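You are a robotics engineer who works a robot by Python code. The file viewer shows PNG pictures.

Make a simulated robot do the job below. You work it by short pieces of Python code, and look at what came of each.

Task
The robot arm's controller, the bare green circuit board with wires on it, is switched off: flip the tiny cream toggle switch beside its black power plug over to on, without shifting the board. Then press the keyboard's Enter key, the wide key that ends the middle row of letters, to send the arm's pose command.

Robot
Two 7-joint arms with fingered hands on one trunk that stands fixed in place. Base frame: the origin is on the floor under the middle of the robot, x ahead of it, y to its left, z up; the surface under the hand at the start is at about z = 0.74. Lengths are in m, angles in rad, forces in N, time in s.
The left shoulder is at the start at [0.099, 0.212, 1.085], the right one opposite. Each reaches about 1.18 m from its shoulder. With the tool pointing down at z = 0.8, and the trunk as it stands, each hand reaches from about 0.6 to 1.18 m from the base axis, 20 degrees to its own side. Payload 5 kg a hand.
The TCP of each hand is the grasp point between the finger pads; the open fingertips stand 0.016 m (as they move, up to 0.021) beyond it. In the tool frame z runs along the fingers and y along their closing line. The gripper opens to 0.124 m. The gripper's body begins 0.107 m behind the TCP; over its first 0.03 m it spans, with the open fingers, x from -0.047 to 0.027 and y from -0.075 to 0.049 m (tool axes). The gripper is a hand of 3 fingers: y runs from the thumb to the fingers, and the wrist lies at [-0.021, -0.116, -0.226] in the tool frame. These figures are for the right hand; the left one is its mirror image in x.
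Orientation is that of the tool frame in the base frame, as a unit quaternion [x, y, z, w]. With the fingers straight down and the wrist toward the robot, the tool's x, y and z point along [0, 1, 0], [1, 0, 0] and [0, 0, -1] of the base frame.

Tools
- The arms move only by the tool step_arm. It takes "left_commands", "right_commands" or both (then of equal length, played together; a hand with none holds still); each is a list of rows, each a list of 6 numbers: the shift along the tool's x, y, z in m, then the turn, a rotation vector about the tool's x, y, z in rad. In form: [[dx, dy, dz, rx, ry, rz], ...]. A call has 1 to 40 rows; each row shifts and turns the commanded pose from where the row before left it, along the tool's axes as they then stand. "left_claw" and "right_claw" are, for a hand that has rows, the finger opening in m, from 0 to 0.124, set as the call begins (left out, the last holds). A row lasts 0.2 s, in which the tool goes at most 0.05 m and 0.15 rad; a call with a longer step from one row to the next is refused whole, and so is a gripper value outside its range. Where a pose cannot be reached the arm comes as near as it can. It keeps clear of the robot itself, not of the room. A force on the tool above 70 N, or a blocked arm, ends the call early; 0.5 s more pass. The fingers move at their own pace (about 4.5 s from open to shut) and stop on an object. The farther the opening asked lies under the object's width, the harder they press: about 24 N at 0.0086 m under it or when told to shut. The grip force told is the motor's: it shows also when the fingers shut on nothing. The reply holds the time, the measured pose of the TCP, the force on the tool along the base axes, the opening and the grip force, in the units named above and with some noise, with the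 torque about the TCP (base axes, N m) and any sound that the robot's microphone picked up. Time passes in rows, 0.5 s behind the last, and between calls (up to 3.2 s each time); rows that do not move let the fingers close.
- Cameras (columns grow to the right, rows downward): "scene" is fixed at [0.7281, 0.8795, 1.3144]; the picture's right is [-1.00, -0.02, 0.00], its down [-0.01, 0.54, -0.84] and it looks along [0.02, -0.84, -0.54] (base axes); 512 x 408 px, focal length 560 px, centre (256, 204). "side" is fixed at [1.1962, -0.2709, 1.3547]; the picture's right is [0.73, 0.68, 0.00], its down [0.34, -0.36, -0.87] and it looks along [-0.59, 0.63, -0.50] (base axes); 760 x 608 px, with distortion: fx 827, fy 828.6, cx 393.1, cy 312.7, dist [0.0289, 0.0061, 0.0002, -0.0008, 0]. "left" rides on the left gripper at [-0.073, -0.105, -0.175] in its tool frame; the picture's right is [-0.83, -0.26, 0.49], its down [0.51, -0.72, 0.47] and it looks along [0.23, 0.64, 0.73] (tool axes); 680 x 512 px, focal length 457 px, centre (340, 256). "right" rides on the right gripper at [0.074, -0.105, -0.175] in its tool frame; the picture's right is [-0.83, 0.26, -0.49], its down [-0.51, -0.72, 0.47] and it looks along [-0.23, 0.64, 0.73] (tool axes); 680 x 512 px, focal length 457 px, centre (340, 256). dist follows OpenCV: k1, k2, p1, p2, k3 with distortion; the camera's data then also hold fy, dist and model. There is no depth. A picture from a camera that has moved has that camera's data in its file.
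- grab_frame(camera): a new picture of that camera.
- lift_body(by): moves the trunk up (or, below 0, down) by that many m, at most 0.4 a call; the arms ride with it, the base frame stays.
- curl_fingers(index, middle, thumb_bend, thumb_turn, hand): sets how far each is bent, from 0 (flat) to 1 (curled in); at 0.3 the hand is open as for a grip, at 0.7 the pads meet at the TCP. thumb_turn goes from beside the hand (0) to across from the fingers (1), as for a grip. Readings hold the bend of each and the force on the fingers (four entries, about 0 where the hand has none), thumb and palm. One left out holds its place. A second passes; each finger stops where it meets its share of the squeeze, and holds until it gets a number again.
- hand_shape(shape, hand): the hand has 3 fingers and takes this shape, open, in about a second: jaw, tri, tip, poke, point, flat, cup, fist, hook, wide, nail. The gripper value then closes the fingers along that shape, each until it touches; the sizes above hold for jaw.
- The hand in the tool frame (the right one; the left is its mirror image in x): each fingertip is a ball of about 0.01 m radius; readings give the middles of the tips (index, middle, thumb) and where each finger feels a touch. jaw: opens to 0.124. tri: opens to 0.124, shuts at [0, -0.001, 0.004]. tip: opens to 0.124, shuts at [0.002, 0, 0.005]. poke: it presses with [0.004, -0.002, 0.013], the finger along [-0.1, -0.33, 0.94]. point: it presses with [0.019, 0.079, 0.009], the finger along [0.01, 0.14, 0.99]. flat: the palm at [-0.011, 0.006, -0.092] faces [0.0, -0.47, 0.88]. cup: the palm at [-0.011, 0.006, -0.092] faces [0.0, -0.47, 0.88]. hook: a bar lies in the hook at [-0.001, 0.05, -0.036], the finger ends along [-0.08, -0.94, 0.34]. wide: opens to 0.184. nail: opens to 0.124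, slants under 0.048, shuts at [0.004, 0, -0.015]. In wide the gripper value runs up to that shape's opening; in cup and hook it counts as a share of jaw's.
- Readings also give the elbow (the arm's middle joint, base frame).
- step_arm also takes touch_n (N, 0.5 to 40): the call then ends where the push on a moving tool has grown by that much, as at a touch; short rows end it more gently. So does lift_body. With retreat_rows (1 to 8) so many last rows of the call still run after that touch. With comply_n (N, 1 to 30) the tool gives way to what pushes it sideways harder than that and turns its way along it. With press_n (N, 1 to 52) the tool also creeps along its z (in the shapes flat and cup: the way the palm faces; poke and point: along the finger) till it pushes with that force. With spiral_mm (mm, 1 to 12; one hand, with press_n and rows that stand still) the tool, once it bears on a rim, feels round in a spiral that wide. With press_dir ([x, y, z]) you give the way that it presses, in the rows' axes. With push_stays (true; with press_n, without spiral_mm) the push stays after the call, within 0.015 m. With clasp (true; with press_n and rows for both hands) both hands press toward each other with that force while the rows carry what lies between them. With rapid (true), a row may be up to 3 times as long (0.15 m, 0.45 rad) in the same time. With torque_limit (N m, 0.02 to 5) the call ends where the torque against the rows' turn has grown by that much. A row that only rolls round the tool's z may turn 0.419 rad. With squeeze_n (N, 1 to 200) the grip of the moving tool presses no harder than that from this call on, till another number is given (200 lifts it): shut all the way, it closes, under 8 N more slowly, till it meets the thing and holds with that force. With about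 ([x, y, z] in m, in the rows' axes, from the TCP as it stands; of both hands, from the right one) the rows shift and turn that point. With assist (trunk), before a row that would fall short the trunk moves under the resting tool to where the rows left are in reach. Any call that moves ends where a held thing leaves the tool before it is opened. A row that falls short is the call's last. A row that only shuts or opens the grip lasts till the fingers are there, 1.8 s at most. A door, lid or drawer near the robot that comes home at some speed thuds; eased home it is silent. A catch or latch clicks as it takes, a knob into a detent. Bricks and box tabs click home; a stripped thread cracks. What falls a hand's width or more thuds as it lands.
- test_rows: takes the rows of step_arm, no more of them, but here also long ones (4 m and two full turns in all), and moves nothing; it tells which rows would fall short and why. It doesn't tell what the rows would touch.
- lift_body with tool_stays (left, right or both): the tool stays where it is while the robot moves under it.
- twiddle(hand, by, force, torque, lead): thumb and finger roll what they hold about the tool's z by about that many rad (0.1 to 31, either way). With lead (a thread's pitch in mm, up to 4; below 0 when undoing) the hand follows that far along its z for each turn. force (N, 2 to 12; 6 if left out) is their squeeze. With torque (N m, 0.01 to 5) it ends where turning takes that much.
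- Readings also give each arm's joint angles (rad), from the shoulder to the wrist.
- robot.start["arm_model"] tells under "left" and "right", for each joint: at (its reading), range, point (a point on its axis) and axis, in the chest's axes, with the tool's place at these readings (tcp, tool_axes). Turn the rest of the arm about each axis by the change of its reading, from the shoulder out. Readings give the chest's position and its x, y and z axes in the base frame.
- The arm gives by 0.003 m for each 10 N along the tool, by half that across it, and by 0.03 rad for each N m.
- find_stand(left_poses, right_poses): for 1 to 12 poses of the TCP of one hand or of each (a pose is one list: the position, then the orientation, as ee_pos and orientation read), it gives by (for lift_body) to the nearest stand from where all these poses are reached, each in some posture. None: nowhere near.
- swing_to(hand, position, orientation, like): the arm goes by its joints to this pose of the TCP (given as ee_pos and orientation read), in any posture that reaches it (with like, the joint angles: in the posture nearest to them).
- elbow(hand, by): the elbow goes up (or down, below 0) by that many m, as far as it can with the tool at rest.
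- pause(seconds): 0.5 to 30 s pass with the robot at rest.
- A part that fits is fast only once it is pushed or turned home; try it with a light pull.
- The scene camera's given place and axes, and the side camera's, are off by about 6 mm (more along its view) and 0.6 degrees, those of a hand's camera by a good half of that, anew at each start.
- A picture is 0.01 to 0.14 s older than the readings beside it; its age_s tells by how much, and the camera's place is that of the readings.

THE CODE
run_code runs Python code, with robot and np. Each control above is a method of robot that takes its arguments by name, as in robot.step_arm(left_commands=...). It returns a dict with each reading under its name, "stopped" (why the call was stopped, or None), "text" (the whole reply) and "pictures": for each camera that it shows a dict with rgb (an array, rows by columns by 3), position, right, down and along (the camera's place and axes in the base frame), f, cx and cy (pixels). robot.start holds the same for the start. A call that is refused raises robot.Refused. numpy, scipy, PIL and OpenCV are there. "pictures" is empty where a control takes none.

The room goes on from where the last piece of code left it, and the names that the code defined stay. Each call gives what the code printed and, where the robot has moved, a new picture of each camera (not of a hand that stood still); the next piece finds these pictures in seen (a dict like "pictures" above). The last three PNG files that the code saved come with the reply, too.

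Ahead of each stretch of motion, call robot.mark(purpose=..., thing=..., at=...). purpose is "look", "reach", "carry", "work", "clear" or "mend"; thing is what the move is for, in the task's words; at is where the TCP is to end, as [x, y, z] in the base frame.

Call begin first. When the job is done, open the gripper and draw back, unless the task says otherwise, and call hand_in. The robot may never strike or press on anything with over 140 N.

Request:
begin()

```text
The code runs in /workdir/runs/start0.
time: 0.0
left_ee_pos: [0.5565, 0.3981, 1.0774]
left_orientation: [0.707, 0.707, -0.001, 0.0]
left_wrist_force: [-0.5, 0.1, 0.0]
left_moment: [0.01, 0.02, 0.0]
left_finger_gap: 0.1236
left_gripper_force: 0.1
left_shape: jaw
left_bend: [0.3, 0.3, 0.3, 0.97]
left_finger forces: [0.1, 0.1, 0.1, 0.0, 0.0, 0.0]
left_fingertips: [[-0.009, 0.0704, 0.0038], [0.0161, 0.0707, 0.0049], [0.0, -0.0722, 0.0015]]
left_joint angles: [1.428, 1.351, -0.112, 2.267, 1.431, -1.742, 0.714]
left_elbow: [0.2038, 0.6786, 1.0346]
right_ee_pos: [0.7902, -0.0064, 0.9919]
right_orientation: [0.707, 0.707, -0.001, 0.0]
right_wrist_force: [0.5, 0.0, 0.3]
right_moment: [0.01, -0.01, 0.0]
right_finger_gap: 0.1236
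right_gripper_force: 0.1
right_shape: jaw
right_bend: [0.3, 0.3, 0.3, 0.97]
right_finger forces: [0.0, 0.0, 0.0, 0.0, 0.1, 0.0]
right_fingertips: [[0.0084, 0.0714, 0.0038], [-0.0159, 0.0722, 0.0053], [0.0004, -0.0719, 0.002]]
right_joint angles: [1.766, 0.271, -0.693, 1.834, 0.56, -2.011, 0.824]
right_elbow: [0.5359, -0.3176, 0.9115]
trunk travel left (down, up): [-0.273, 0.29]
chest position: [0.0828, -0.0006, 1.0966]
chest axes: [[0.8066, -0.0002, -0.5911], [0.0002, 1.0, 0.0], [0.5911, -0.0001, 0.8066]]
at 0 s; pictures: scene, right, left, side
```

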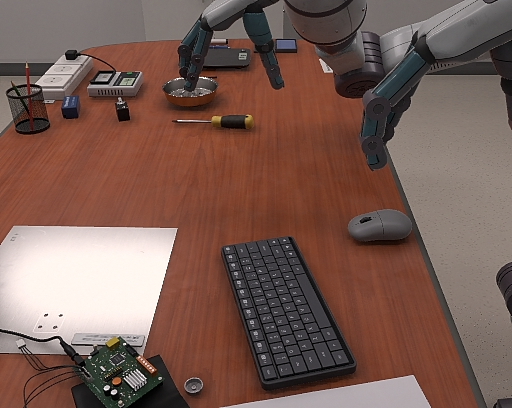

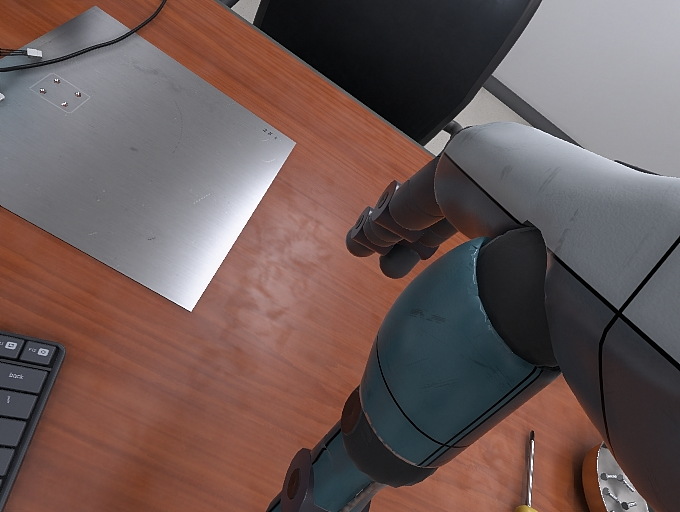

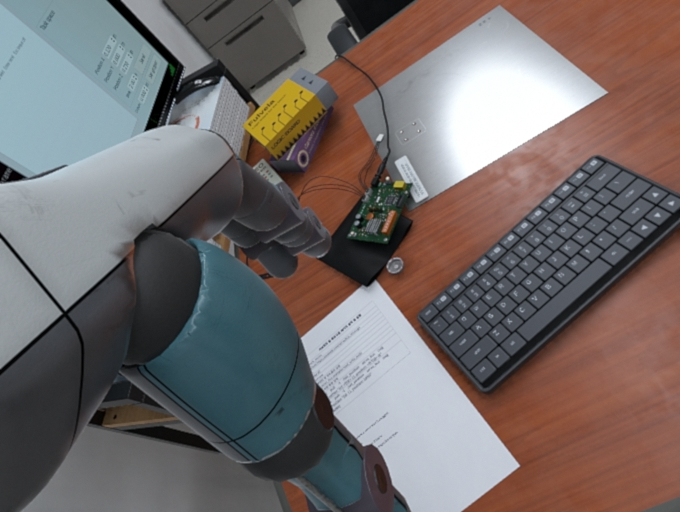

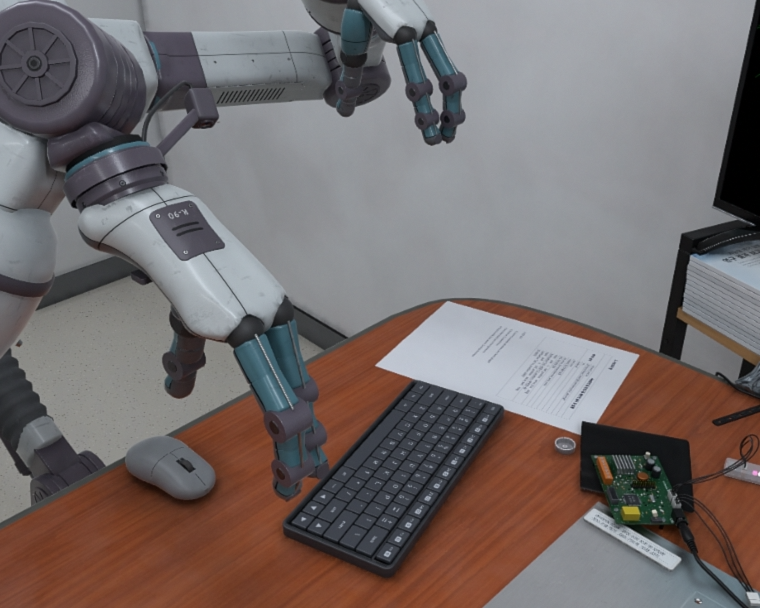

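```python
from PIL import Image
import cv2, json
S=robot.start
print(S.keys())
for k,p in S['pictures'].items():
    print(k,{a:b for a,b in p.items() if a!='rgb'})
print(S['arm_model'])
def crop(p,x0,y0,x1,y1,s,name):
    im=Image.fromarray(np.asarray(p['rgb']).astype(np.uint8)).crop((x0,y0,x1,y1)).resize((int((x1-x0)*s),int((y1-y0)*s)),Image.BICUBIC); im.save(name)
P=S['pictures']
crop(P['scene'],40,310,200,408,7,'a.png')
crop(P['side'],570,420,740,560,7,'b.png')
crop(P['left'],330,150,440,260,9,'c.png')
```

```text
dict_keys(['stopped', 'text', 'time', 'left_ee_pos', 'left_orientation', 'left_wrist_force', 'left_moment', 'left_finger_gap', 'left_gripper_force', 'left_shape', 'left_bend', 'left_finger forces', 'left_fingertips', 'left_joint angles', 'left_elbow', 'right_ee_pos', 'right_orientation', 'right_wrist_force', 'right_moment', 'right_finger_gap', 'right_gripper_force', 'right_shape', 'right_bend', 'right_finger forces', 'right_fingertips', 'right_joint angles', 'right_elbow', 'trunk travel left (down, up)', 'chest position', 'chest axes', 'pictures', 'arm_model'])
scene {'position': array([0.7281, 0.8795, 1.3144]), 'right': array([-0.9997, -0.0239,  0.    ]), 'down': array([-0.0129,  0.5385, -0.8426]), 'along': array([ 0.0202, -0.8423, -0.5386]), 'f': 560.5, 'cx': 256.0, 'cy': 204.0, 'age_s': 0.022}
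right {'position': array([0.683 , 0.0671, 1.1661]), 'right': array([ 0.2606, -0.8298,  0.4934]), 'down': array([-0.7218, -0.5069, -0.4712]), 'along': array([ 0.6411, -0.2333, -0.7311]), 'f': 457.3, 'cx': 340.0, 'cy': 256.0, 'age_s': 0.049}
left {'position': array([0.4515, 0.3246, 1.2527]), 'right': array([-0.2624, -0.8307, -0.4909]), 'down': array([-0.7213,  0.5069, -0.4721]), 'along': array([ 0.6409,  0.2303, -0.7322]), 'f': 457.3, 'cx': 340.0, 'cy': 256.0, 'age_s': 0.034}
side {'position': array([ 1.1962, -0.2709,  1.3547]), 'right': array([0.7298, 0.6837, 0.    ]), 'down': array([ 0.341 , -0.364 , -0.8667]), 'along': array([-0.5925,  0.6325, -0.4988]), 'f': 827.0, 'cx': 393.1, 'cy': 312.7, 'fy': 828.6, 'dist': array([ 0.0289,  0.0061,  0.0002, -0.0008,  0.    ]), 'model': 'radial', 'age_s': 0.045}
{'left': {'at': [1.42838, 1.35106, -0.11135, 2.26753, 1.43047, -1.74219, 0.71401], 'range': [[-1.15192, 2.96706], [-0.40143, 2.56563], [-2.56563, 2.56563], [0.03491, 2.51327], [-2.86234, 2.86234], [-2.00713, 2.00713], [-3.00197, 3.00197]], 'point': [[0.02, 0.1279, 0.0], [0.02, 0.2117, 0.0], [0.051, 0.3518, -0.0044], [0.1322, 0.6777, 0.02], [0.1512, 0.6129, 0.1492], [0.1668, 0.4193, 0.3782], [0.2194, 0.4193, 0.3623]], 'axis': [[0.0, -1.0, 0.0], [0.142, 0.0, 0.9899], [-0.2158, -0.9759, 0.031], [0.9443, -0.2167, -0.2476], [-0.052, 0.6448, -0.7625], [-0.1896, -0.7561, -0.6264], [-0.9573, 0.0004, 0.2893]], 'slides': [False, False, False, False, False, False, False], 'tcp': [0.3934, 0.3978, 0.2645], 'tool_axes': [[0.0002, 1.0, -0.0005], [0.8071, 0.0001, 0.5904], [0.5904, -0.0006, -0.8071]]}, 'right': {'at': [1.7668, 0.27088, -0.69307, 1.83521, 0.56077, -2.0101, 0.8238], 'range': [[-1.15192, 2.96706], [-0.40143, 2.56563], [-2.56563, 2.56563], [0.03491, 2.51327], [-2.86234, 2.86234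], [-2.00713, 2.00713], [-3.00197, 3.00197]], 'point': [[0.02, -0.128, 0.0], [0.02, -0.2117, 0.0], [0.1556, -0.2501, 0.0269], [0.4728, -0.3176, 0.118], [0.4733, -0.2273, 0.2325], [0.4043, -0.0278, 0.4461], [0.4569, -0.0278, 0.4303]], 'axis': [[0.0, -1.0, 0.0], [0.1947, 0.0, -0.9809], [0.9451, -0.2675, 0.1876], [-0.3262, -0.7413, 0.5866], [-0.2297, 0.6641, 0.7115], [0.2114, -0.6795, 0.7025], [0.9575, -0.0002, -0.2883]], 'slides': [False, False, False, False, False, False, False], 'tcp': [0.631, -0.0065, 0.3327], 'tool_axes': [[0.0003, 1.0, 0.0001], [0.8065, -0.0003, 0.5912], [0.5912, -0.0001, -0.8065]]}}
at 0 s; pictures: a.png, b.png, c.png
```

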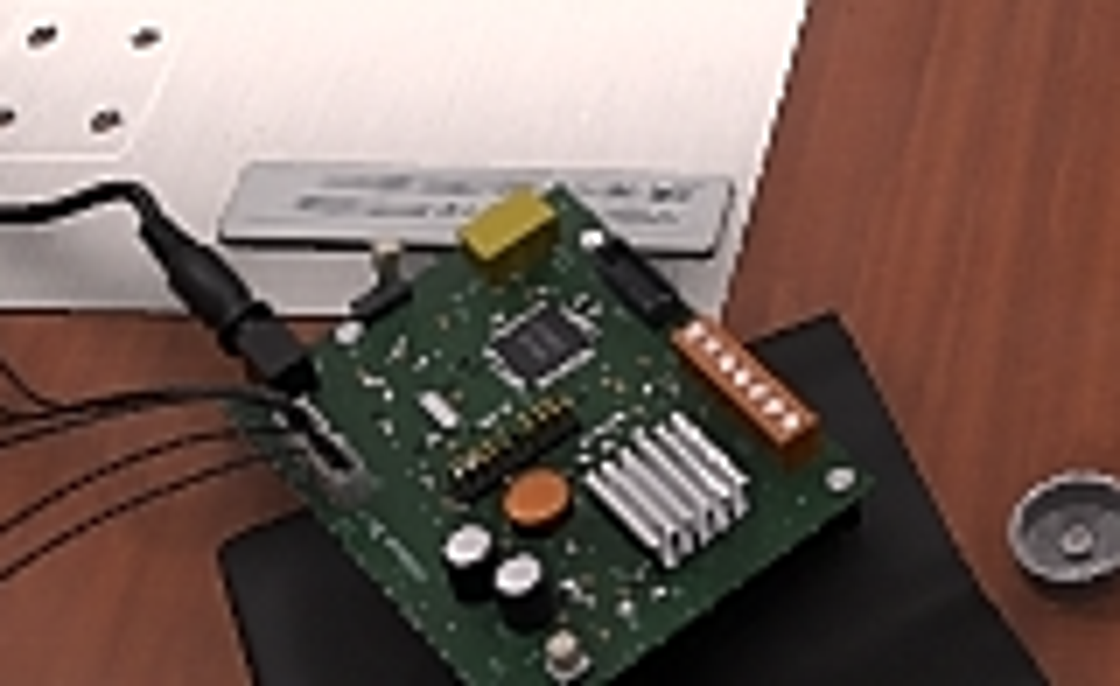

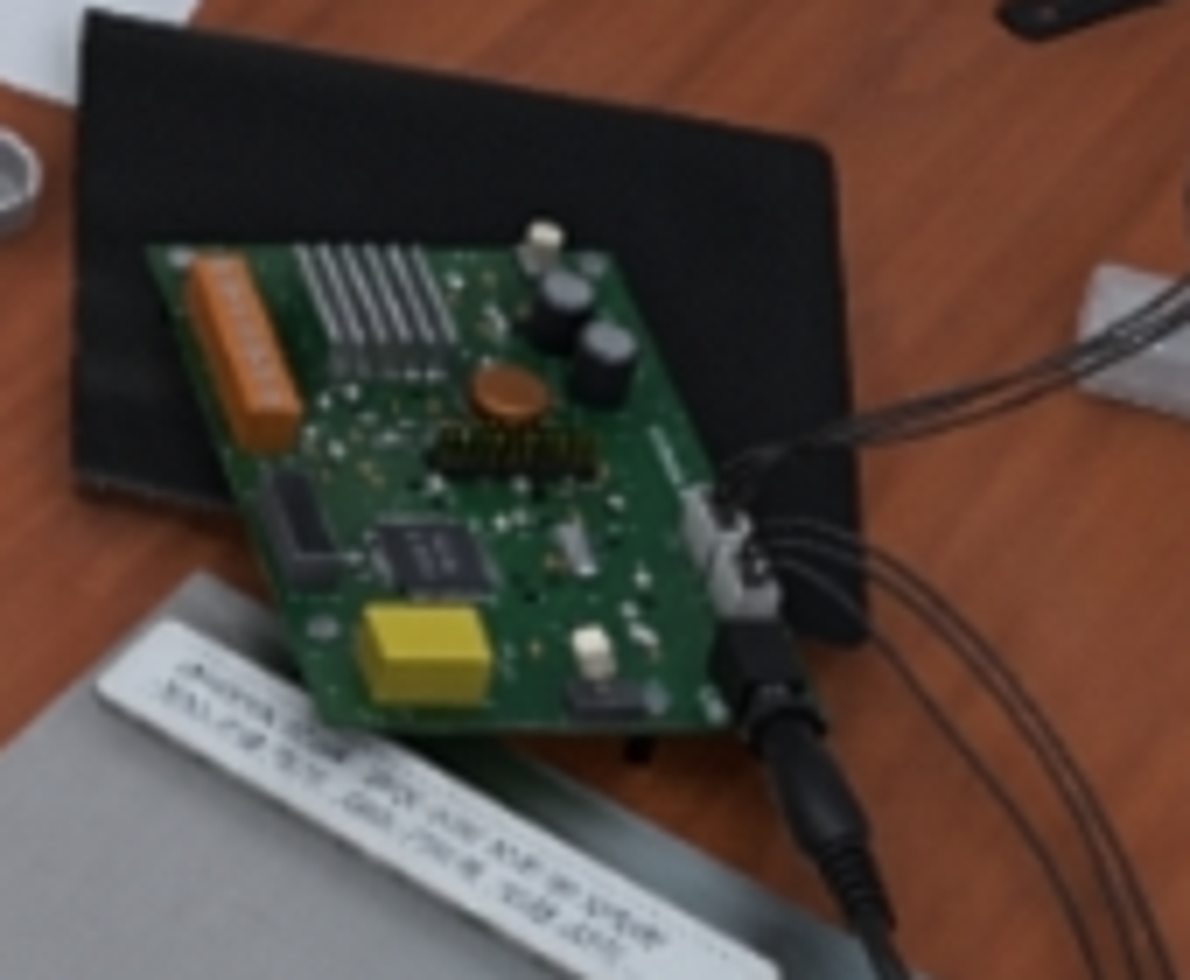

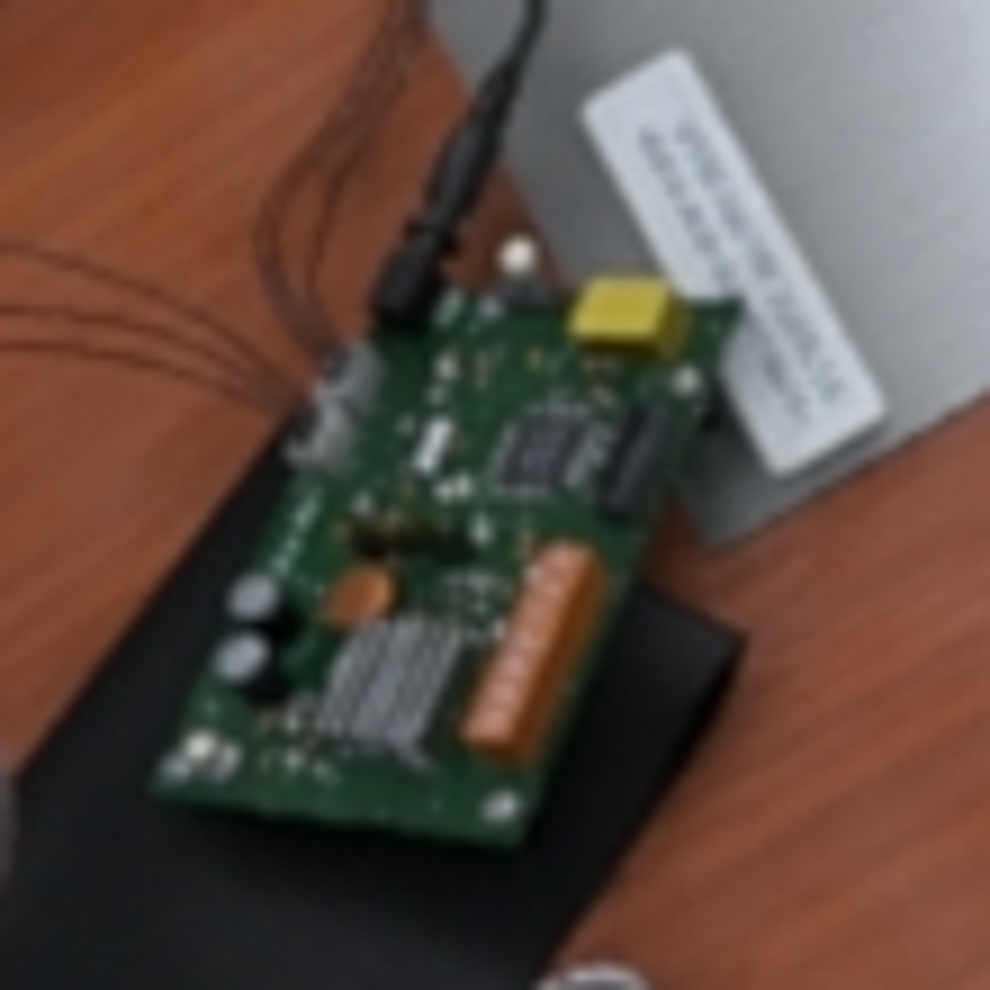

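```python
from scipy.spatial.transform import Rotation as Rot
def avg(cam,n=8):
    ims=[]
    for i in range(n):
        r=robot.grab_frame(camera=cam); p=r['pictures'][cam]; ims.append(np.asarray(p['rgb']).astype(float))
    p=dict(p); p['rgb']=np.mean(ims,0); return p
def ray(p,u,v):
    fy=p.get('fy',p['f'])
    if 'dist' in p and p['dist'] is not None:
        K=np.array([[p['f'],0,p['cx']],[0,fy,p['cy']],[0,0,1.]])
        x,y=cv2.undistortPoints(np.array([[[u,v]]],float),K,np.array(p['dist'],float))[0,0]
    else: x=(u-p['cx'])/p['f']; y=(v-p['cy'])/fy
    d=x*np.array(p['right'])+y*np.array(p['down'])+np.array(p['along']); return np.array(p['position']),d/np.linalg.norm(d)
def proj(p,X):
    d=np.array(X)-p['position']; z=d@p['along']; x=d@p['right']/z; y=d@p['down']/z
    if 'dist' in p and p['dist'] is not None:
        k1,k2,p1,p2,k3=p['dist']; r2=x*x+y*y; g=1+k1*r2+k2*r2*r2
        x,y=x*g+2*p1*x*y+p2*(r2+2*x*x), y*g+p1*(r2+2*y*y)+2*p2*x*y
    return np.array([p['cx']+p['f']*x,p['cy']+p.get('fy',p['f'])*y])
def tri(obs):
    A=np.zeros((3,3));b=np.zeros(3)
    for p,u,v in obs:
        o,d=ray(p,u,v);M=np.eye(3)-np.outer(d,d);A+=M;b+=M@o
    X=np.linalg.solve(A,b)
    return X,[np.round(proj(p,X)-[u,v],1) for p,u,v in obs]
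def onz(p,u,v,z):
    o,d=ray(p,u,v); return o+d*(z-o[2])/d[2]
np.set_printoptions(precision=4,suppress=True,linewidth=150)
sc=lambda u,v:(P['scene'],40+u/7,310+v/7)
sd=lambda u,v:(P['side'],570+u/7,420+v/7)
lf=lambda u,v:(P['left'],330+u/9,150+v/9)
feats={'tog':[sc(388,248),sd(590,638),lf(518,252)],
'yellow':[sc(508,226),sd(427,630),lf(623,308)],
'btn':[sc(563,642),sd(545,235),lf(199,745)],
'cap1':[sc(468,545),sd(606,343),lf(254,595)],
'cap2':[sc(519,574),sd(567,290),lf(243,655)],
'orange':[sc(538,494),sd(509,388),lf(359,592)],
'scr1':[sc(840,478),sd(181,258),lf(503,804)],
'scr2':[sc(592,238),sd(323,627),lf(686,378)],
'scr3':[sc(348,332),sd(655,697),lf(489,305)],
}
for k,o in feats.items(): print(k,*tri(o))
A0={c:avg(c) for c in ['scene','side','left','right']}
crop(A0['scene'],70,330,125,375,20,'a.png')
crop(A0['side'],630,495,690,540,20,'b.png')
crop(A0['left'],365,165,410,200,24,'c.png')
```

```text
tog [0.9572 0.3651 0.7646] [array([-5. , -1.4]), array([-3.3, -1.4]), array([0.9, 2.7])]
yellow [0.9375 0.355  0.7601] [array([-4.8, -1.4]), array([-3.3, -1.3]), array([0.7, 2.7])]
btn [0.9058 0.4493 0.7592] [array([-5.5, -0.6]), array([-3.2, -1.6]), array([1. , 2.1])]
cap1 [0.9263 0.4304 0.7608] [array([-5.2, -0.9]), array([-3. , -1.5]), array([1. , 2.3])]
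cap2 [0.9159 0.4365 0.7612] [array([-5.3, -1. ]), array([-3.3, -1.3]), array([0.7, 2.3])]
orange [0.9184 0.4153 0.7564] [array([-5.2, -1.1]), array([-3.3, -1.4]), array([0.8, 2.4])]
scr1 [0.865  0.4092 0.7547] [array([-4.6, -0.9]), array([-2.8, -1. ]), array([0.4, 2.4])]
scr2 [0.9231 0.3519 0.7536] [array([-4.8, -1.1]), array([-3.4, -1.4]), array([0.7, 2.5])]
scr3 [0.9644 0.3745 0.7515] [array([-5. , -1.1]), array([-3.5, -1.5]), array([0.9, 2.3])]
at 0 s; pictures: a.png, b.png, c.png
```

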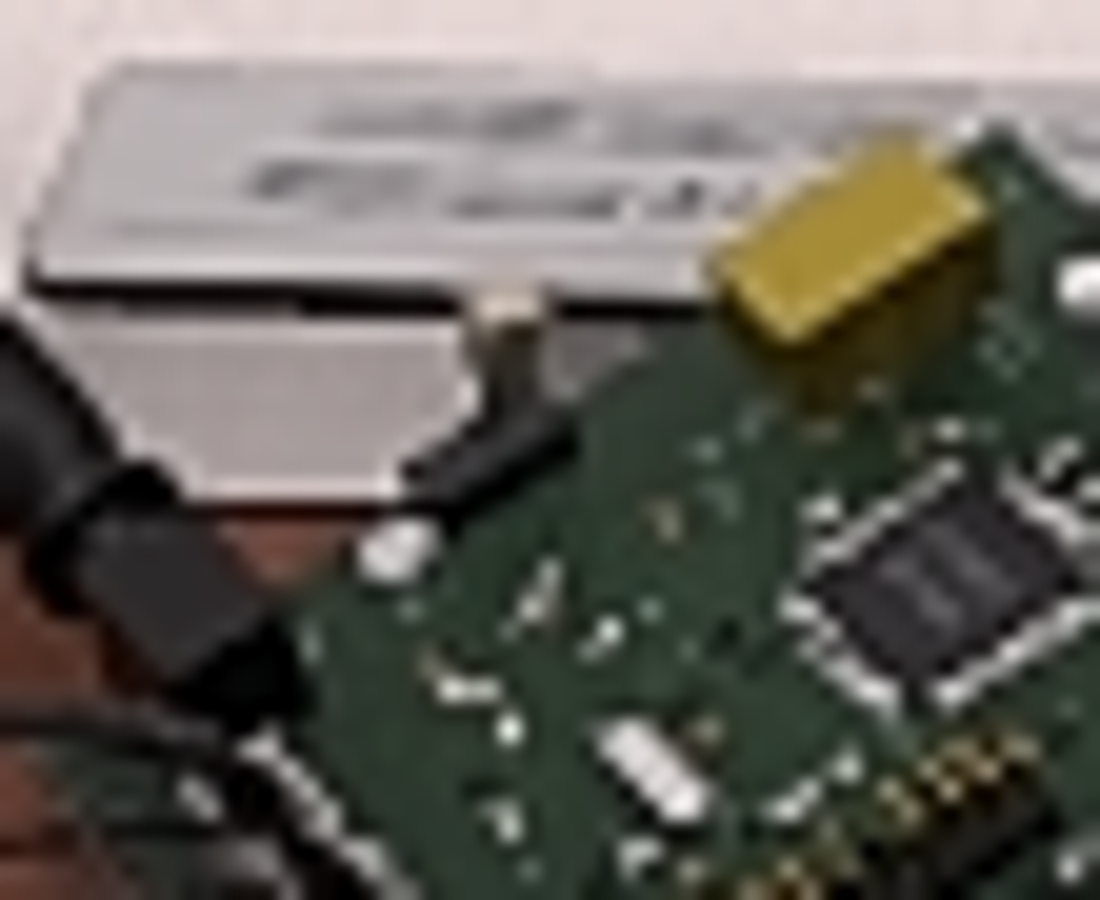

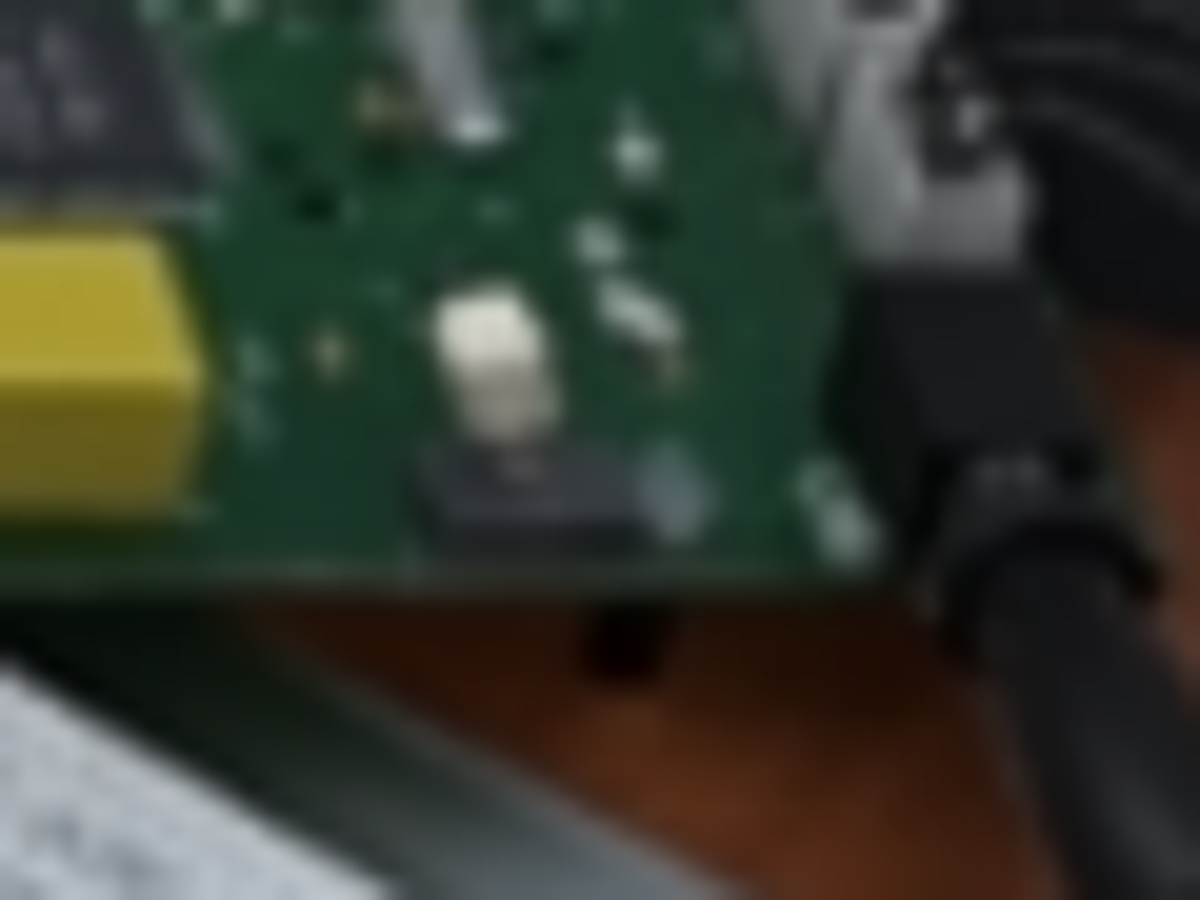

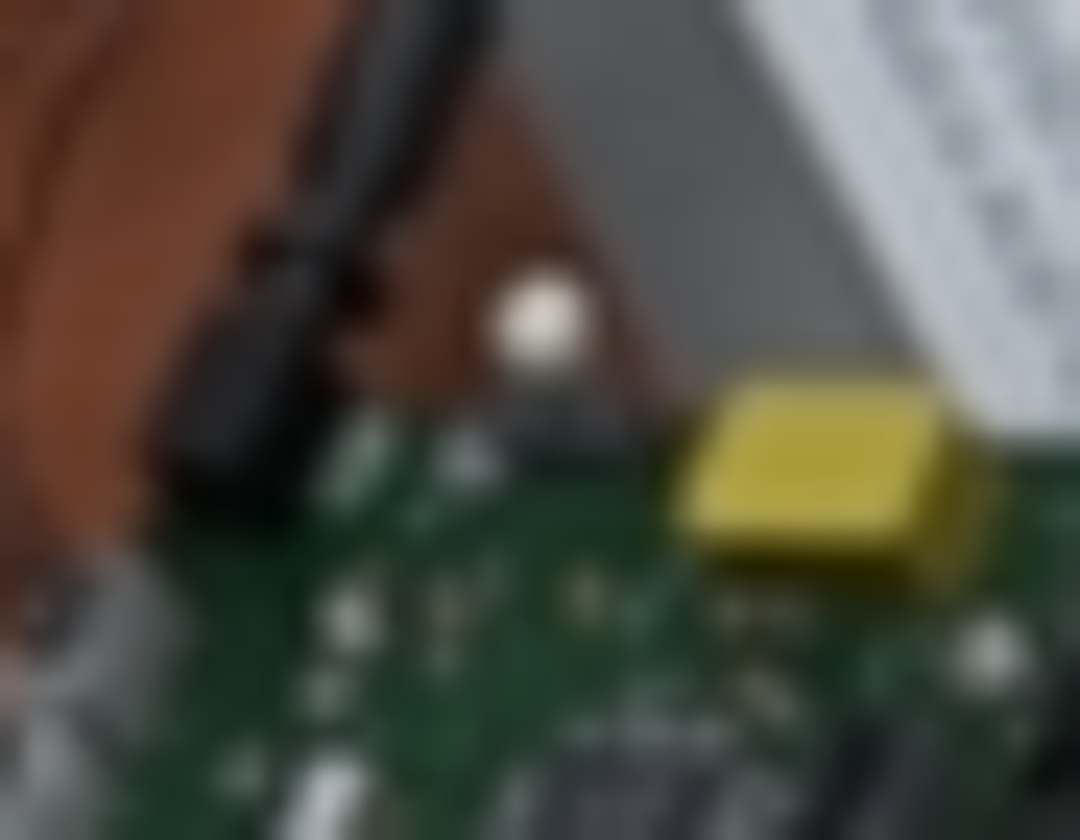

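```python
f2={'c1':[sc(876,486),sd(148,245),lf(521,845)],'c3':[sc(558,185),sd(322,730),lf(745,298)]}
for k,o in f2.items(): print(k,*tri(o))
for nm,pts in [('side',[sd(148,245),sd(608,252),sd(835,728),sd(322,730)]),('left',[lf(521,845),lf(150,792),lf(440,288),lf(745,298)])]:
    X=[onz(*q,0.752) for q in pts]; print(nm,np.array(X))
    for i in range(4):
        d=X[(i+1)%4]-X[i]; print(np.linalg.norm(d),np.degrees(np.arctan2(d[1],d[0])))
crop(A0['left'],520,140,680,280,7,'a.png')
crop(A0['side'],270,440,470,590,6,'b.png')
crop(A0['scene'],210,225,330,315,9,'c.png')
```

```text
c1 [0.8584 0.4099 0.753 ] [array([-4.3, -0.6]), array([-3.2, -0.9]), array([0., 2.])]
c3 [0.9331 0.3365 0.7514] [array([-4.4, -0.9]), array([-2.6, -1.8]), array([1.2, 2.4])]
side [[0.8613 0.4121 0.752 ]
 [0.9157 0.4611 0.752 ]
 [0.99   0.3865 0.752 ]
 [0.9367 0.3354 0.752 ]]
0.0731213614784557 42.021304841252146
0.10525253113277029 -45.08678108493383
0.07383061490668433 -136.19450241458654
0.10751723482055883 134.4929837858122
left [[0.8622 0.4089 0.752 ]
 [0.9138 0.4623 0.752 ]
 [0.9793 0.3803 0.752 ]
 [0.9379 0.3364 0.752 ]]
0.07421193537055758 45.98766633608484
0.10495114336328261 -51.36935686410414
0.0603582338607123 -133.28529567220193
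0.10485384843041852 136.21683412614908
at 0 s; pictures: a.png, b.png, c.png
```

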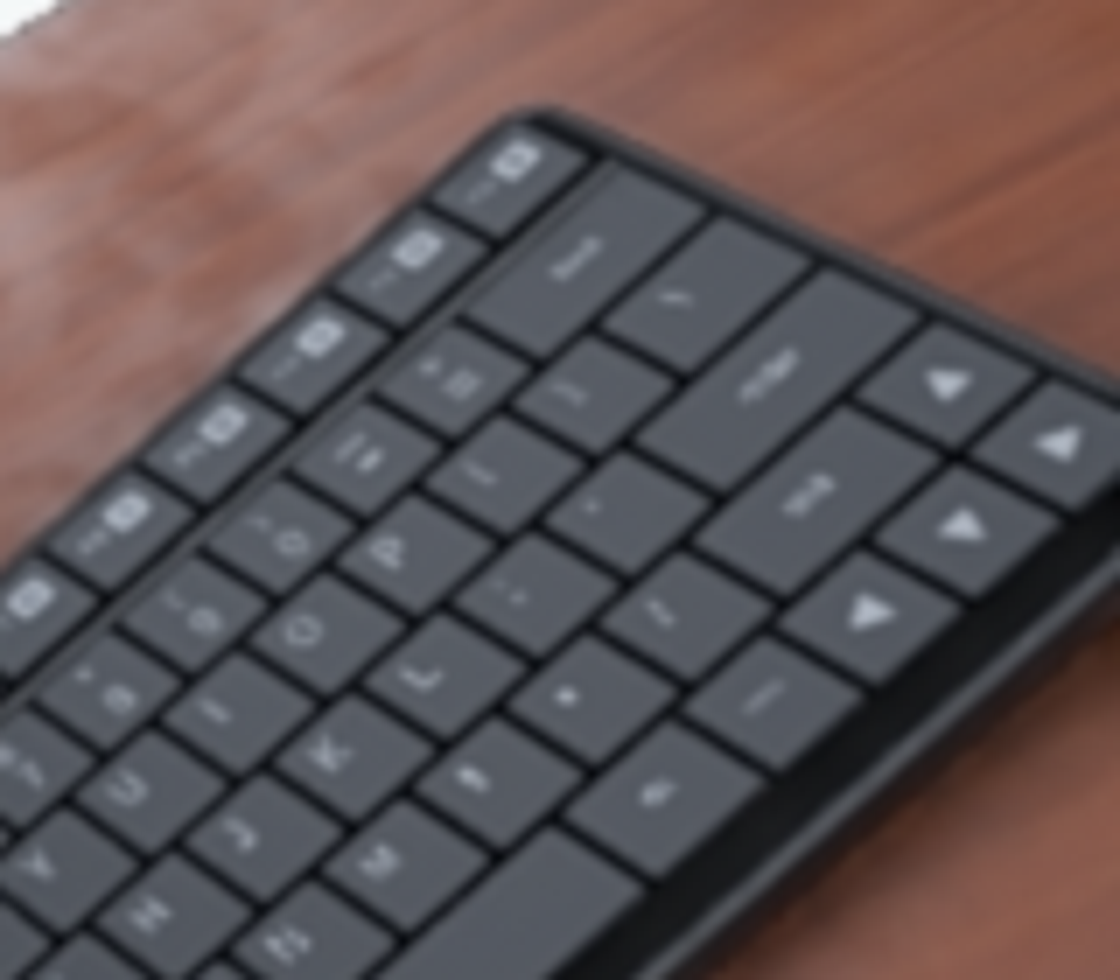

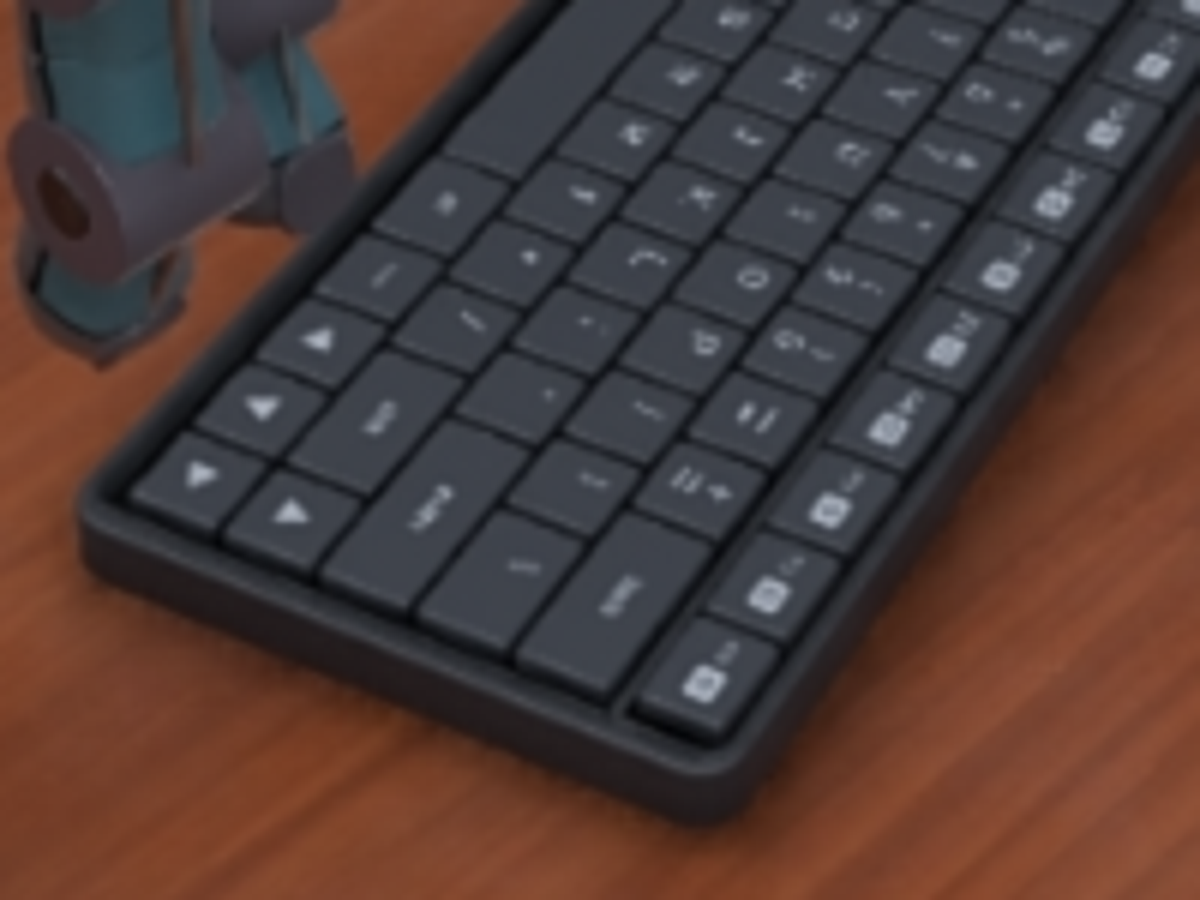

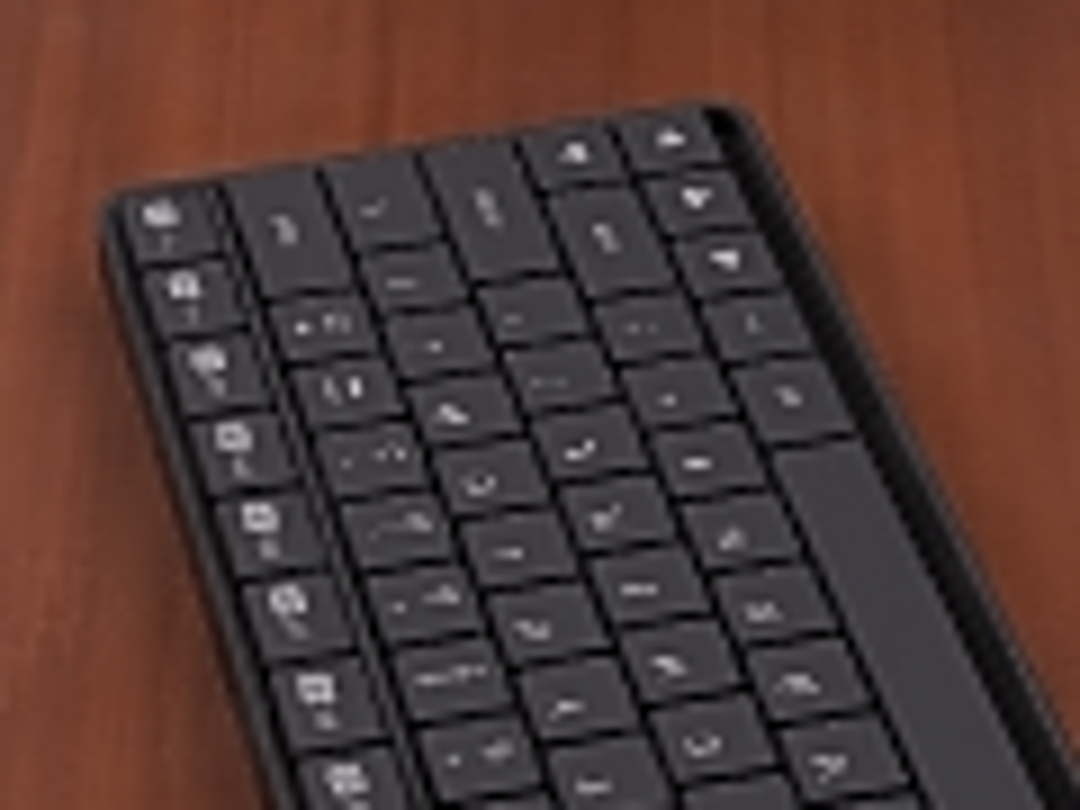

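```python
def tiles(items,name,r=12,s=14,cols=4):
    ims=[]
    for p,u,v in items:
        im=np.asarray(p['rgb']).astype(np.float32)
        M=np.array([[s,0,-(u-r)*s+ (s-1)/2.],[0,s,-(v-r)*s+(s-1)/2.]])
        t=cv2.warpAffine(im,M,(2*r*s,2*r*s),flags=cv2.INTER_CUBIC)
        t=np.clip(t,0,255).astype(np.uint8).copy()
        cv2.drawMarker(t,(r*s,r*s),(0,255,255),cv2.MARKER_CROSS,14,1)
        cv2.putText(t,f'{u:.1f},{v:.1f}',(3,14),0,0.5,(0,255,0),1)
        ims.append(t)
    while len(ims)%cols: ims.append(np.zeros_like(ims[0]))
    Image.fromarray(np.vstack([np.hstack(ims[i:i+cols]) for i in range(0,len(ims),cols)])).save(name)
Sc,Sd,L0,R0=A0['scene'],A0['side'],A0['left'],A0['right']
tiles([(Sc,178,228),(L0,608,93),(R0,191,311),(Sd,599,502),
(Sc,13,226),(L0,499,5),(R0,296,143),(L0,410,211),
(Sc,414,375),(L0,520,466),(Sd,376,366),(L0,377,281),
(Sd,594,433),(R0,43,352),(R0,11,345),(R0,16,377)],'a.png',r=10,s=14)
tiles([(Sc,49,321),(L0,411,131),(R0,60,92),(Sd,700,598),(Sc,194,385),(L0,395,265),(Sd,565,445),(R0,20,420)],'b.png',r=26,s=6)
```

```text
at 0 s; pictures: a.png, b.png
```

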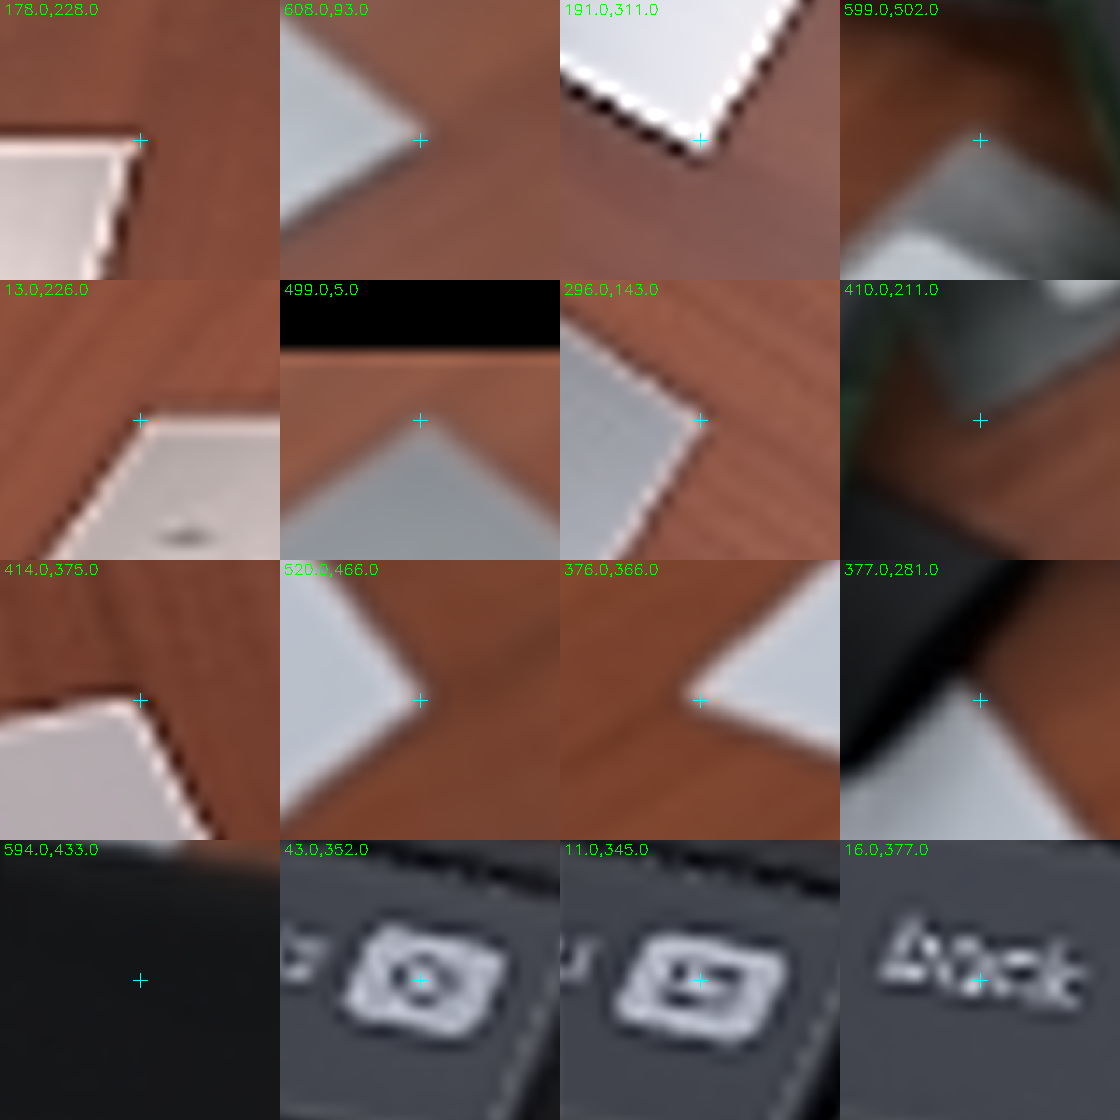

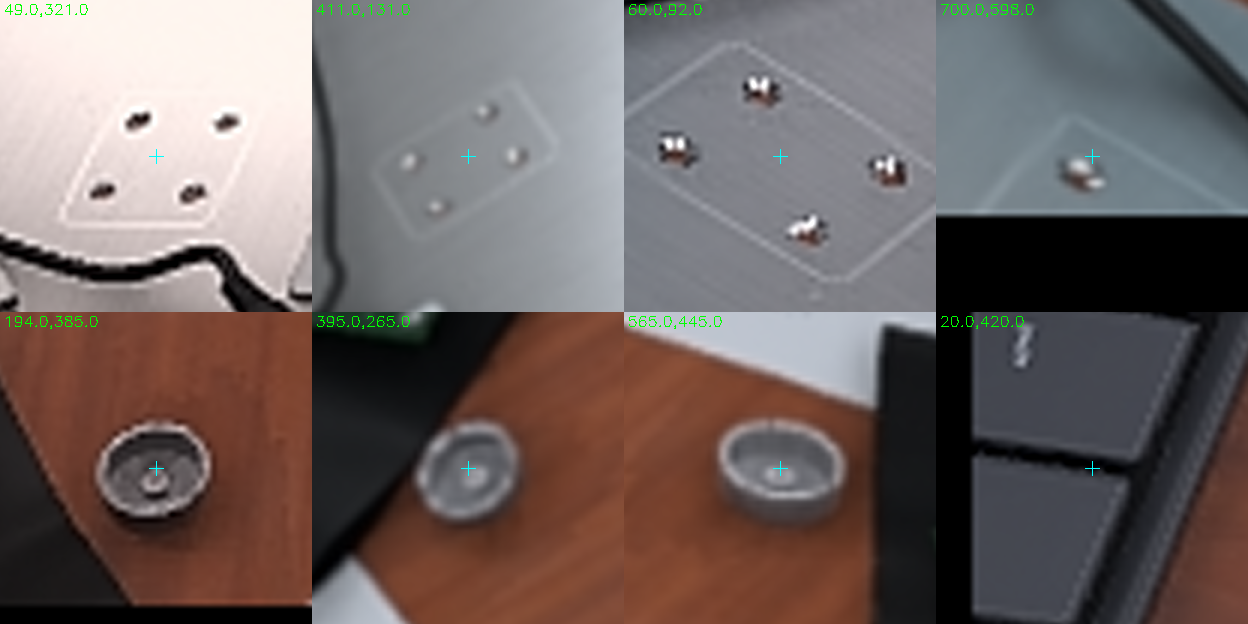

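```python
from scipy.optimize import least_squares
VIEWS={'Sc':(Sc,'scene'),'Sd':(Sd,'side'),'L0':(L0,'left'),'R0':(R0,'right')}
OBS={}
def add(n,**k): OBS.setdefault(n,{}).update(k)
for k,o in {**feats,**f2}.items(): add(k,Sc=o[0][1:],Sd=o[1][1:],L0=o[2][1:])
kl=lambda u,v:(520+u/7,140+v/7); kd=lambda u,v:(270+u/6,440+v/6); kc=lambda u,v:(210+u/9,225+v/9)
add('f12',L0=kl(516,161),Sd=kd(704,684),Sc=kc(161,213),R0=(43.3,352))
add('f11',L0=kl(420,248),Sd=kd(768,595),Sc=kc(184,286),R0=(11,345.4))
add('back',L0=kl(576,258),Sd=kd(621,597),Sc=kc(286,230),R0=(16.2,376.2))
add('enter',L0=kl(769,375),Sd=kd(431,508),Sc=kc(489,208))
add('up',L0=kl(948,383),Sd=kd(291,514),Sc=kc(574,152))
add('rightk',L0=kl(1060,443),Sd=kd(201,474),Sc=kc(670,137))
add('leftk',L0=kl(871,612),Sd=kd(318,340),Sc=kc(727,259))
add('f7',L0=kl(29,600),Sd=kd(1001,275),Sc=kc(288,602))
add('pl1',Sc=(177.8,228),L0=(608.3,92.6),R0=(191.4,312))
add('pl2',Sc=(13.3,225.7),L0=(499.4,4.7),R0=(296.6,143))
add('pl3',Sd=(599,501.3),L0=(409.3,211.2))
add('pap1',Sc=(413.6,374.7),L0=(520.3,465.8),Sd=(374.8,365.6))
add('h1',Sc=(49+(138-156)/6,321+(120-156)/6),L0=(411+(486-468)/6,131+(112-156)/6),R0=(60+(761-780)/6,92+(91-156)/6))
add('h2',Sc=(49+(227-156)/6,321+(122-156)/6),L0=(411+(514-468)/6,131+(157-156)/6))
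add('h3',Sc=(49+(102-156)/6,321+(191-156)/6),L0=(411+(410-468)/6,131+(162-156)/6))
add('h4',Sc=(49+(193-156)/6,321+(193-156)/6),L0=(411+(437-468)/6,131+(208-156)/6),Sd=(700+(1082-1092)/6,598+(173-156)/6))
OBS['h1']['R0']=(60+(888-780)/6,92+(170-156)/6);OBS['h2']['R0']=(60+(807-780)/6,92+(230-156)/6);OBS['h3']['R0']=(60+(761-780)/6,92+(91-156)/6);OBS['h4']['R0']=(60+(677-780)/6,92+(150-156)/6)
add('cup',Sc=(194-0.4,385-0.3),L0=(395,265.5),Sd=(565.2,445-1.5))
def corr(p,c):
    Rm=np.array([p['right'],p['down'],p['along']]).T
    U,_,Vt=np.linalg.svd(Rm); Rm=U@Vt
    q=dict(p); q['position']=np.array(p['position'])+Rm@c[:3]
    Rn=Rm@Rot.from_rotvec(c[3:6]).as_matrix(); q['right'],q['down'],q['along']=Rn.T
    return q
CAMS=['scene','side','left','right']
def BA(extra=None,verbose=True):
    names=[n for n in OBS if len(OBS[n])>=2]
    X0=[tri([(VIEWS[v][0],*uv) for v,uv in OBS[n].items()])[0] for n in names]
    vn=list(VIEWS)
    sig={'scene':[.004,.004,.007,.007,.007,.007],'side':[.004,.004,.007,.007,.007,.007],'left':[.0023,.0023,.004,.004,.004,.004],'right':[.0023,.0023,.004,.004,.004,.004]}
    nv=len(vn)
    def unpack(x):
        C={c:x[6*i:6*i+6] for i,c in enumerate(CAMS)}
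        E={v:x[24+6*i:30+6*i] for i,v in enumerate(vn)}
        V={v:corr(VIEWS[v][0],C[VIEWS[v][1]]+(E[v] if VIEWS[v][1] in('left','right') else 0)) for v in vn}
        X={n:x[24+6*nv+3*i:27+6*nv+3*i] for i,n in enumerate(names)}
        return C,E,V,X
    def res(x):
        C,E,V,X=unpack(x); r=[]
        for c in CAMS: r+=list(C[c]/sig[c])
        for v in vn: r+=list(E[v]/np.array([.0003]*3+[.0008]*3))
        for n in names:
            for v,uv in OBS[n].items(): r+=list((proj(V[v],X[n])-uv)/0.4)
        if extra: r+=list(extra(C,V,X))
        return np.array(r)
    s=least_squares(res,np.r_[np.zeros(24+6*nv),np.ravel(X0)],x_scale=0.003,loss='soft_l1',f_scale=2.0)
    C,E,V,X=unpack(s.x)
    cov=np.linalg.inv(s.jac.T@s.jac); sdv=np.sqrt(np.diag(cov))
    if verbose:
        for c in C: print(c,C[c])
        for i,n in enumerate(names): print(n,X[n],sdv[24+6*nv+3*i:27+6*nv+3*i],{v:tuple(np.round(proj(V[v],X[n])-uv,1).tolist()) for v,uv in OBS[n].items()})
    return C,V,X
ex0=lambda C,V,X:[(X['pl1'][2]-X['pl2'][2])/.0005,(X['pl1'][2]-X['pl3'][2])/.0005,(X['pl1'][2]-X['pap1'][2]-.0015)/.001]
C,V,X=BA(ex0)
```

```text
scene [-0.0006 -0.0033 -0.0028 -0.0004 -0.0036  0.0102]
side [-0.0013  0.001  -0.0021 -0.0004 -0.0039  0.0029]
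left [ 0.0008  0.0003 -0.0005 -0.0008  0.0058  0.0041]
right [-0.0013 -0.0007  0.0007  0.0027 -0.0028 -0.0039]
tog [0.9584 0.3605 0.7634] [0.0027 0.0023 0.0031] {'Sc': (-0.0, -0.2), 'Sd': (0.1, 0.0), 'L0': (-0.0, 0.3)}
yellow [0.9387 0.3504 0.759 ] [0.0027 0.0022 0.0031] {'Sc': (-0.0, -0.2), 'Sd': (-0.1, 0.1), 'L0': (-0.2, 0.2)}
btn [0.9069 0.4449 0.7575] [0.0026 0.0024 0.0032] {'Sc': (-0.1, 0.1), 'Sd': (0.0, -0.2), 'L0': (0.4, -0.1)}
cap1 [0.9275 0.4259 0.7592] [0.0027 0.0024 0.0031] {'Sc': (0.1, -0.0), 'Sd': (0.3, -0.1), 'L0': (0.4, 0.1)}
cap2 [0.9171 0.4322 0.7597] [0.0026 0.0024 0.0031] {'Sc': (-0.1, -0.1), 'Sd': (-0.0, 0.0), 'L0': (-0.0, 0.1)}
orange [0.9196 0.4108 0.7549] [0.0026 0.0024 0.0032] {'Sc': (-0.1, -0.1), 'Sd': (-0.0, 0.0), 'L0': (0.0, 0.2)}
scr1 [0.8659 0.405  0.7532] [0.0024 0.0023 0.0032] {'Sc': (0.2, -0.2), 'Sd': (0.1, 0.2), 'L0': (-0.2, 0.2)}
scr2 [0.9242 0.3474 0.7523] [0.0026 0.0022 0.0031] {'Sc': (-0.2, -0.0), 'Sd': (-0.3, 0.1), 'L0': (-0.3, 0.0)}
scr3 [0.9657 0.3699 0.7503] [0.0028 0.0023 0.0032] {'Sc': (0.0, 0.1), 'Sd': (-0.1, 0.0), 'L0': (-0.1, -0.1)}
c1 [0.8593 0.4057 0.7515] [0.0024 0.0023 0.0032] {'Sc': (0.3, 0.0), 'Sd': (-0.2, 0.3), 'L0': (-0.6, -0.3)}
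c3 [0.9341 0.3317 0.75  ] [0.0027 0.0022 0.0031] {'Sc': (0.2, 0.1), 'Sd': (0.4, -0.1), 'L0': (0.5, -0.1)}
f12 [0.797  0.1397 0.7567] [0.0022 0.002  0.0031] {'L0': (-0.1, -0.1), 'Sd': (-0.1, -0.0), 'Sc': (-0.0, 0.1), 'R0': (0.0, 0.0)}
f11 [0.7914 0.1608 0.7567] [0.0022 0.002  0.0031] {'L0': (-0.3, 0.1), 'Sd': (-0.1, -0.0), 'Sc': (0.1, -0.1), 'R0': (0.1, 0.1)}
back [0.7739 0.1442 0.7564] [0.0022 0.002  0.0031] {'L0': (0.1, 0.1), 'Sd': (-0.2, -0.0), 'Sc': (-0.0, 0.1), 'R0': (-0.0, -0.2)}
enter [0.7369 0.137  0.7566] [0.0021 0.002  0.0031] {'L0': (0.1, 0.1), 'Sd': (0.1, -0.0), 'Sc': (-0.1, -0.1)}
up [0.7208 0.12   0.7566] [0.0021 0.0021 0.0031] {'L0': (-0.0, -0.1), 'Sd': (0.0, 0.0), 'Sc': (0.1, 0.0)}
rightk [0.7029 0.1159 0.7569] [0.0021 0.0021 0.0031] {'L0': (0.0, -0.1), 'Sd': (0.0, -0.0), 'Sc': (0.0, 0.1)}
leftk [0.6933 0.1515 0.7565] [0.0021 0.002  0.0031] {'L0': (0.0, 0.1), 'Sd': (0.2, 0.1), 'Sc': (0.1, -0.2)}
f7 [0.7692 0.2455 0.7562] [0.0022 0.002  0.0031] {'L0': (0.1, -0.1), 'Sd': (0.1, -0.0), 'Sc': (0.0, 0.1)}
pl1 [0.893  0.0582 0.7407] [0.0026 0.0023 0.0032] {'Sc': (-0.0, 0.1), 'L0': (0.0, -0.1), 'R0': (-0.0, -0.0)}
pl2 [1.1939 0.0525 0.7407] [0.004  0.0027 0.0033] {'Sc': (0.1, 0.0), 'L0': (-0.1, 0.1), 'R0': (0.1, -0.0)}
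pl3 [0.8994 0.3579 0.7407] [0.0026 0.0023 0.0032] {'Sd': (-0.2, 0.1), 'L0': (-0.4, -0.1)}
pap1 [0.5414 0.3835 0.739 ] [0.0022 0.0022 0.0033] {'Sc': (-0.2, 0.0), 'L0': (0.0, 0.0), 'Sd': (-0.1, -0.1)}
h1 [1.0562 0.2816 0.7412] [0.0032 0.0023 0.0032] {'Sc': (-0.1, -0.1), 'L0': (0.0, -0.0), 'R0': (-0.1, 0.1)}
h2 [1.0342 0.282  0.7412] [0.0031 0.0022 0.0032] {'Sc': (-0.2, -0.0), 'L0': (0.2, -0.0), 'R0': (-0.1, 0.0)}
h3 [1.0566 0.3056 0.7411] [0.0032 0.0023 0.0032] {'Sc': (-0.0, 0.0), 'L0': (0.1, -0.1), 'R0': (-0.0, -0.0)}
h4 [1.0348 0.3059 0.7408] [0.003  0.0023 0.0032] {'Sc': (-0.1, 0.2), 'L0': (0.3, -0.2), 'Sd': (0.0, -0.1), 'R0': (-0.0, 0.0)}
cup [0.8235 0.4096 0.7463] [0.0023 0.0023 0.0032] {'Sc': (0.0, 0.3), 'L0': (0.1, -0.3), 'Sd': (-0.1, -0.1)}
at 0 s; pictures: none, as the robot has not moved
```

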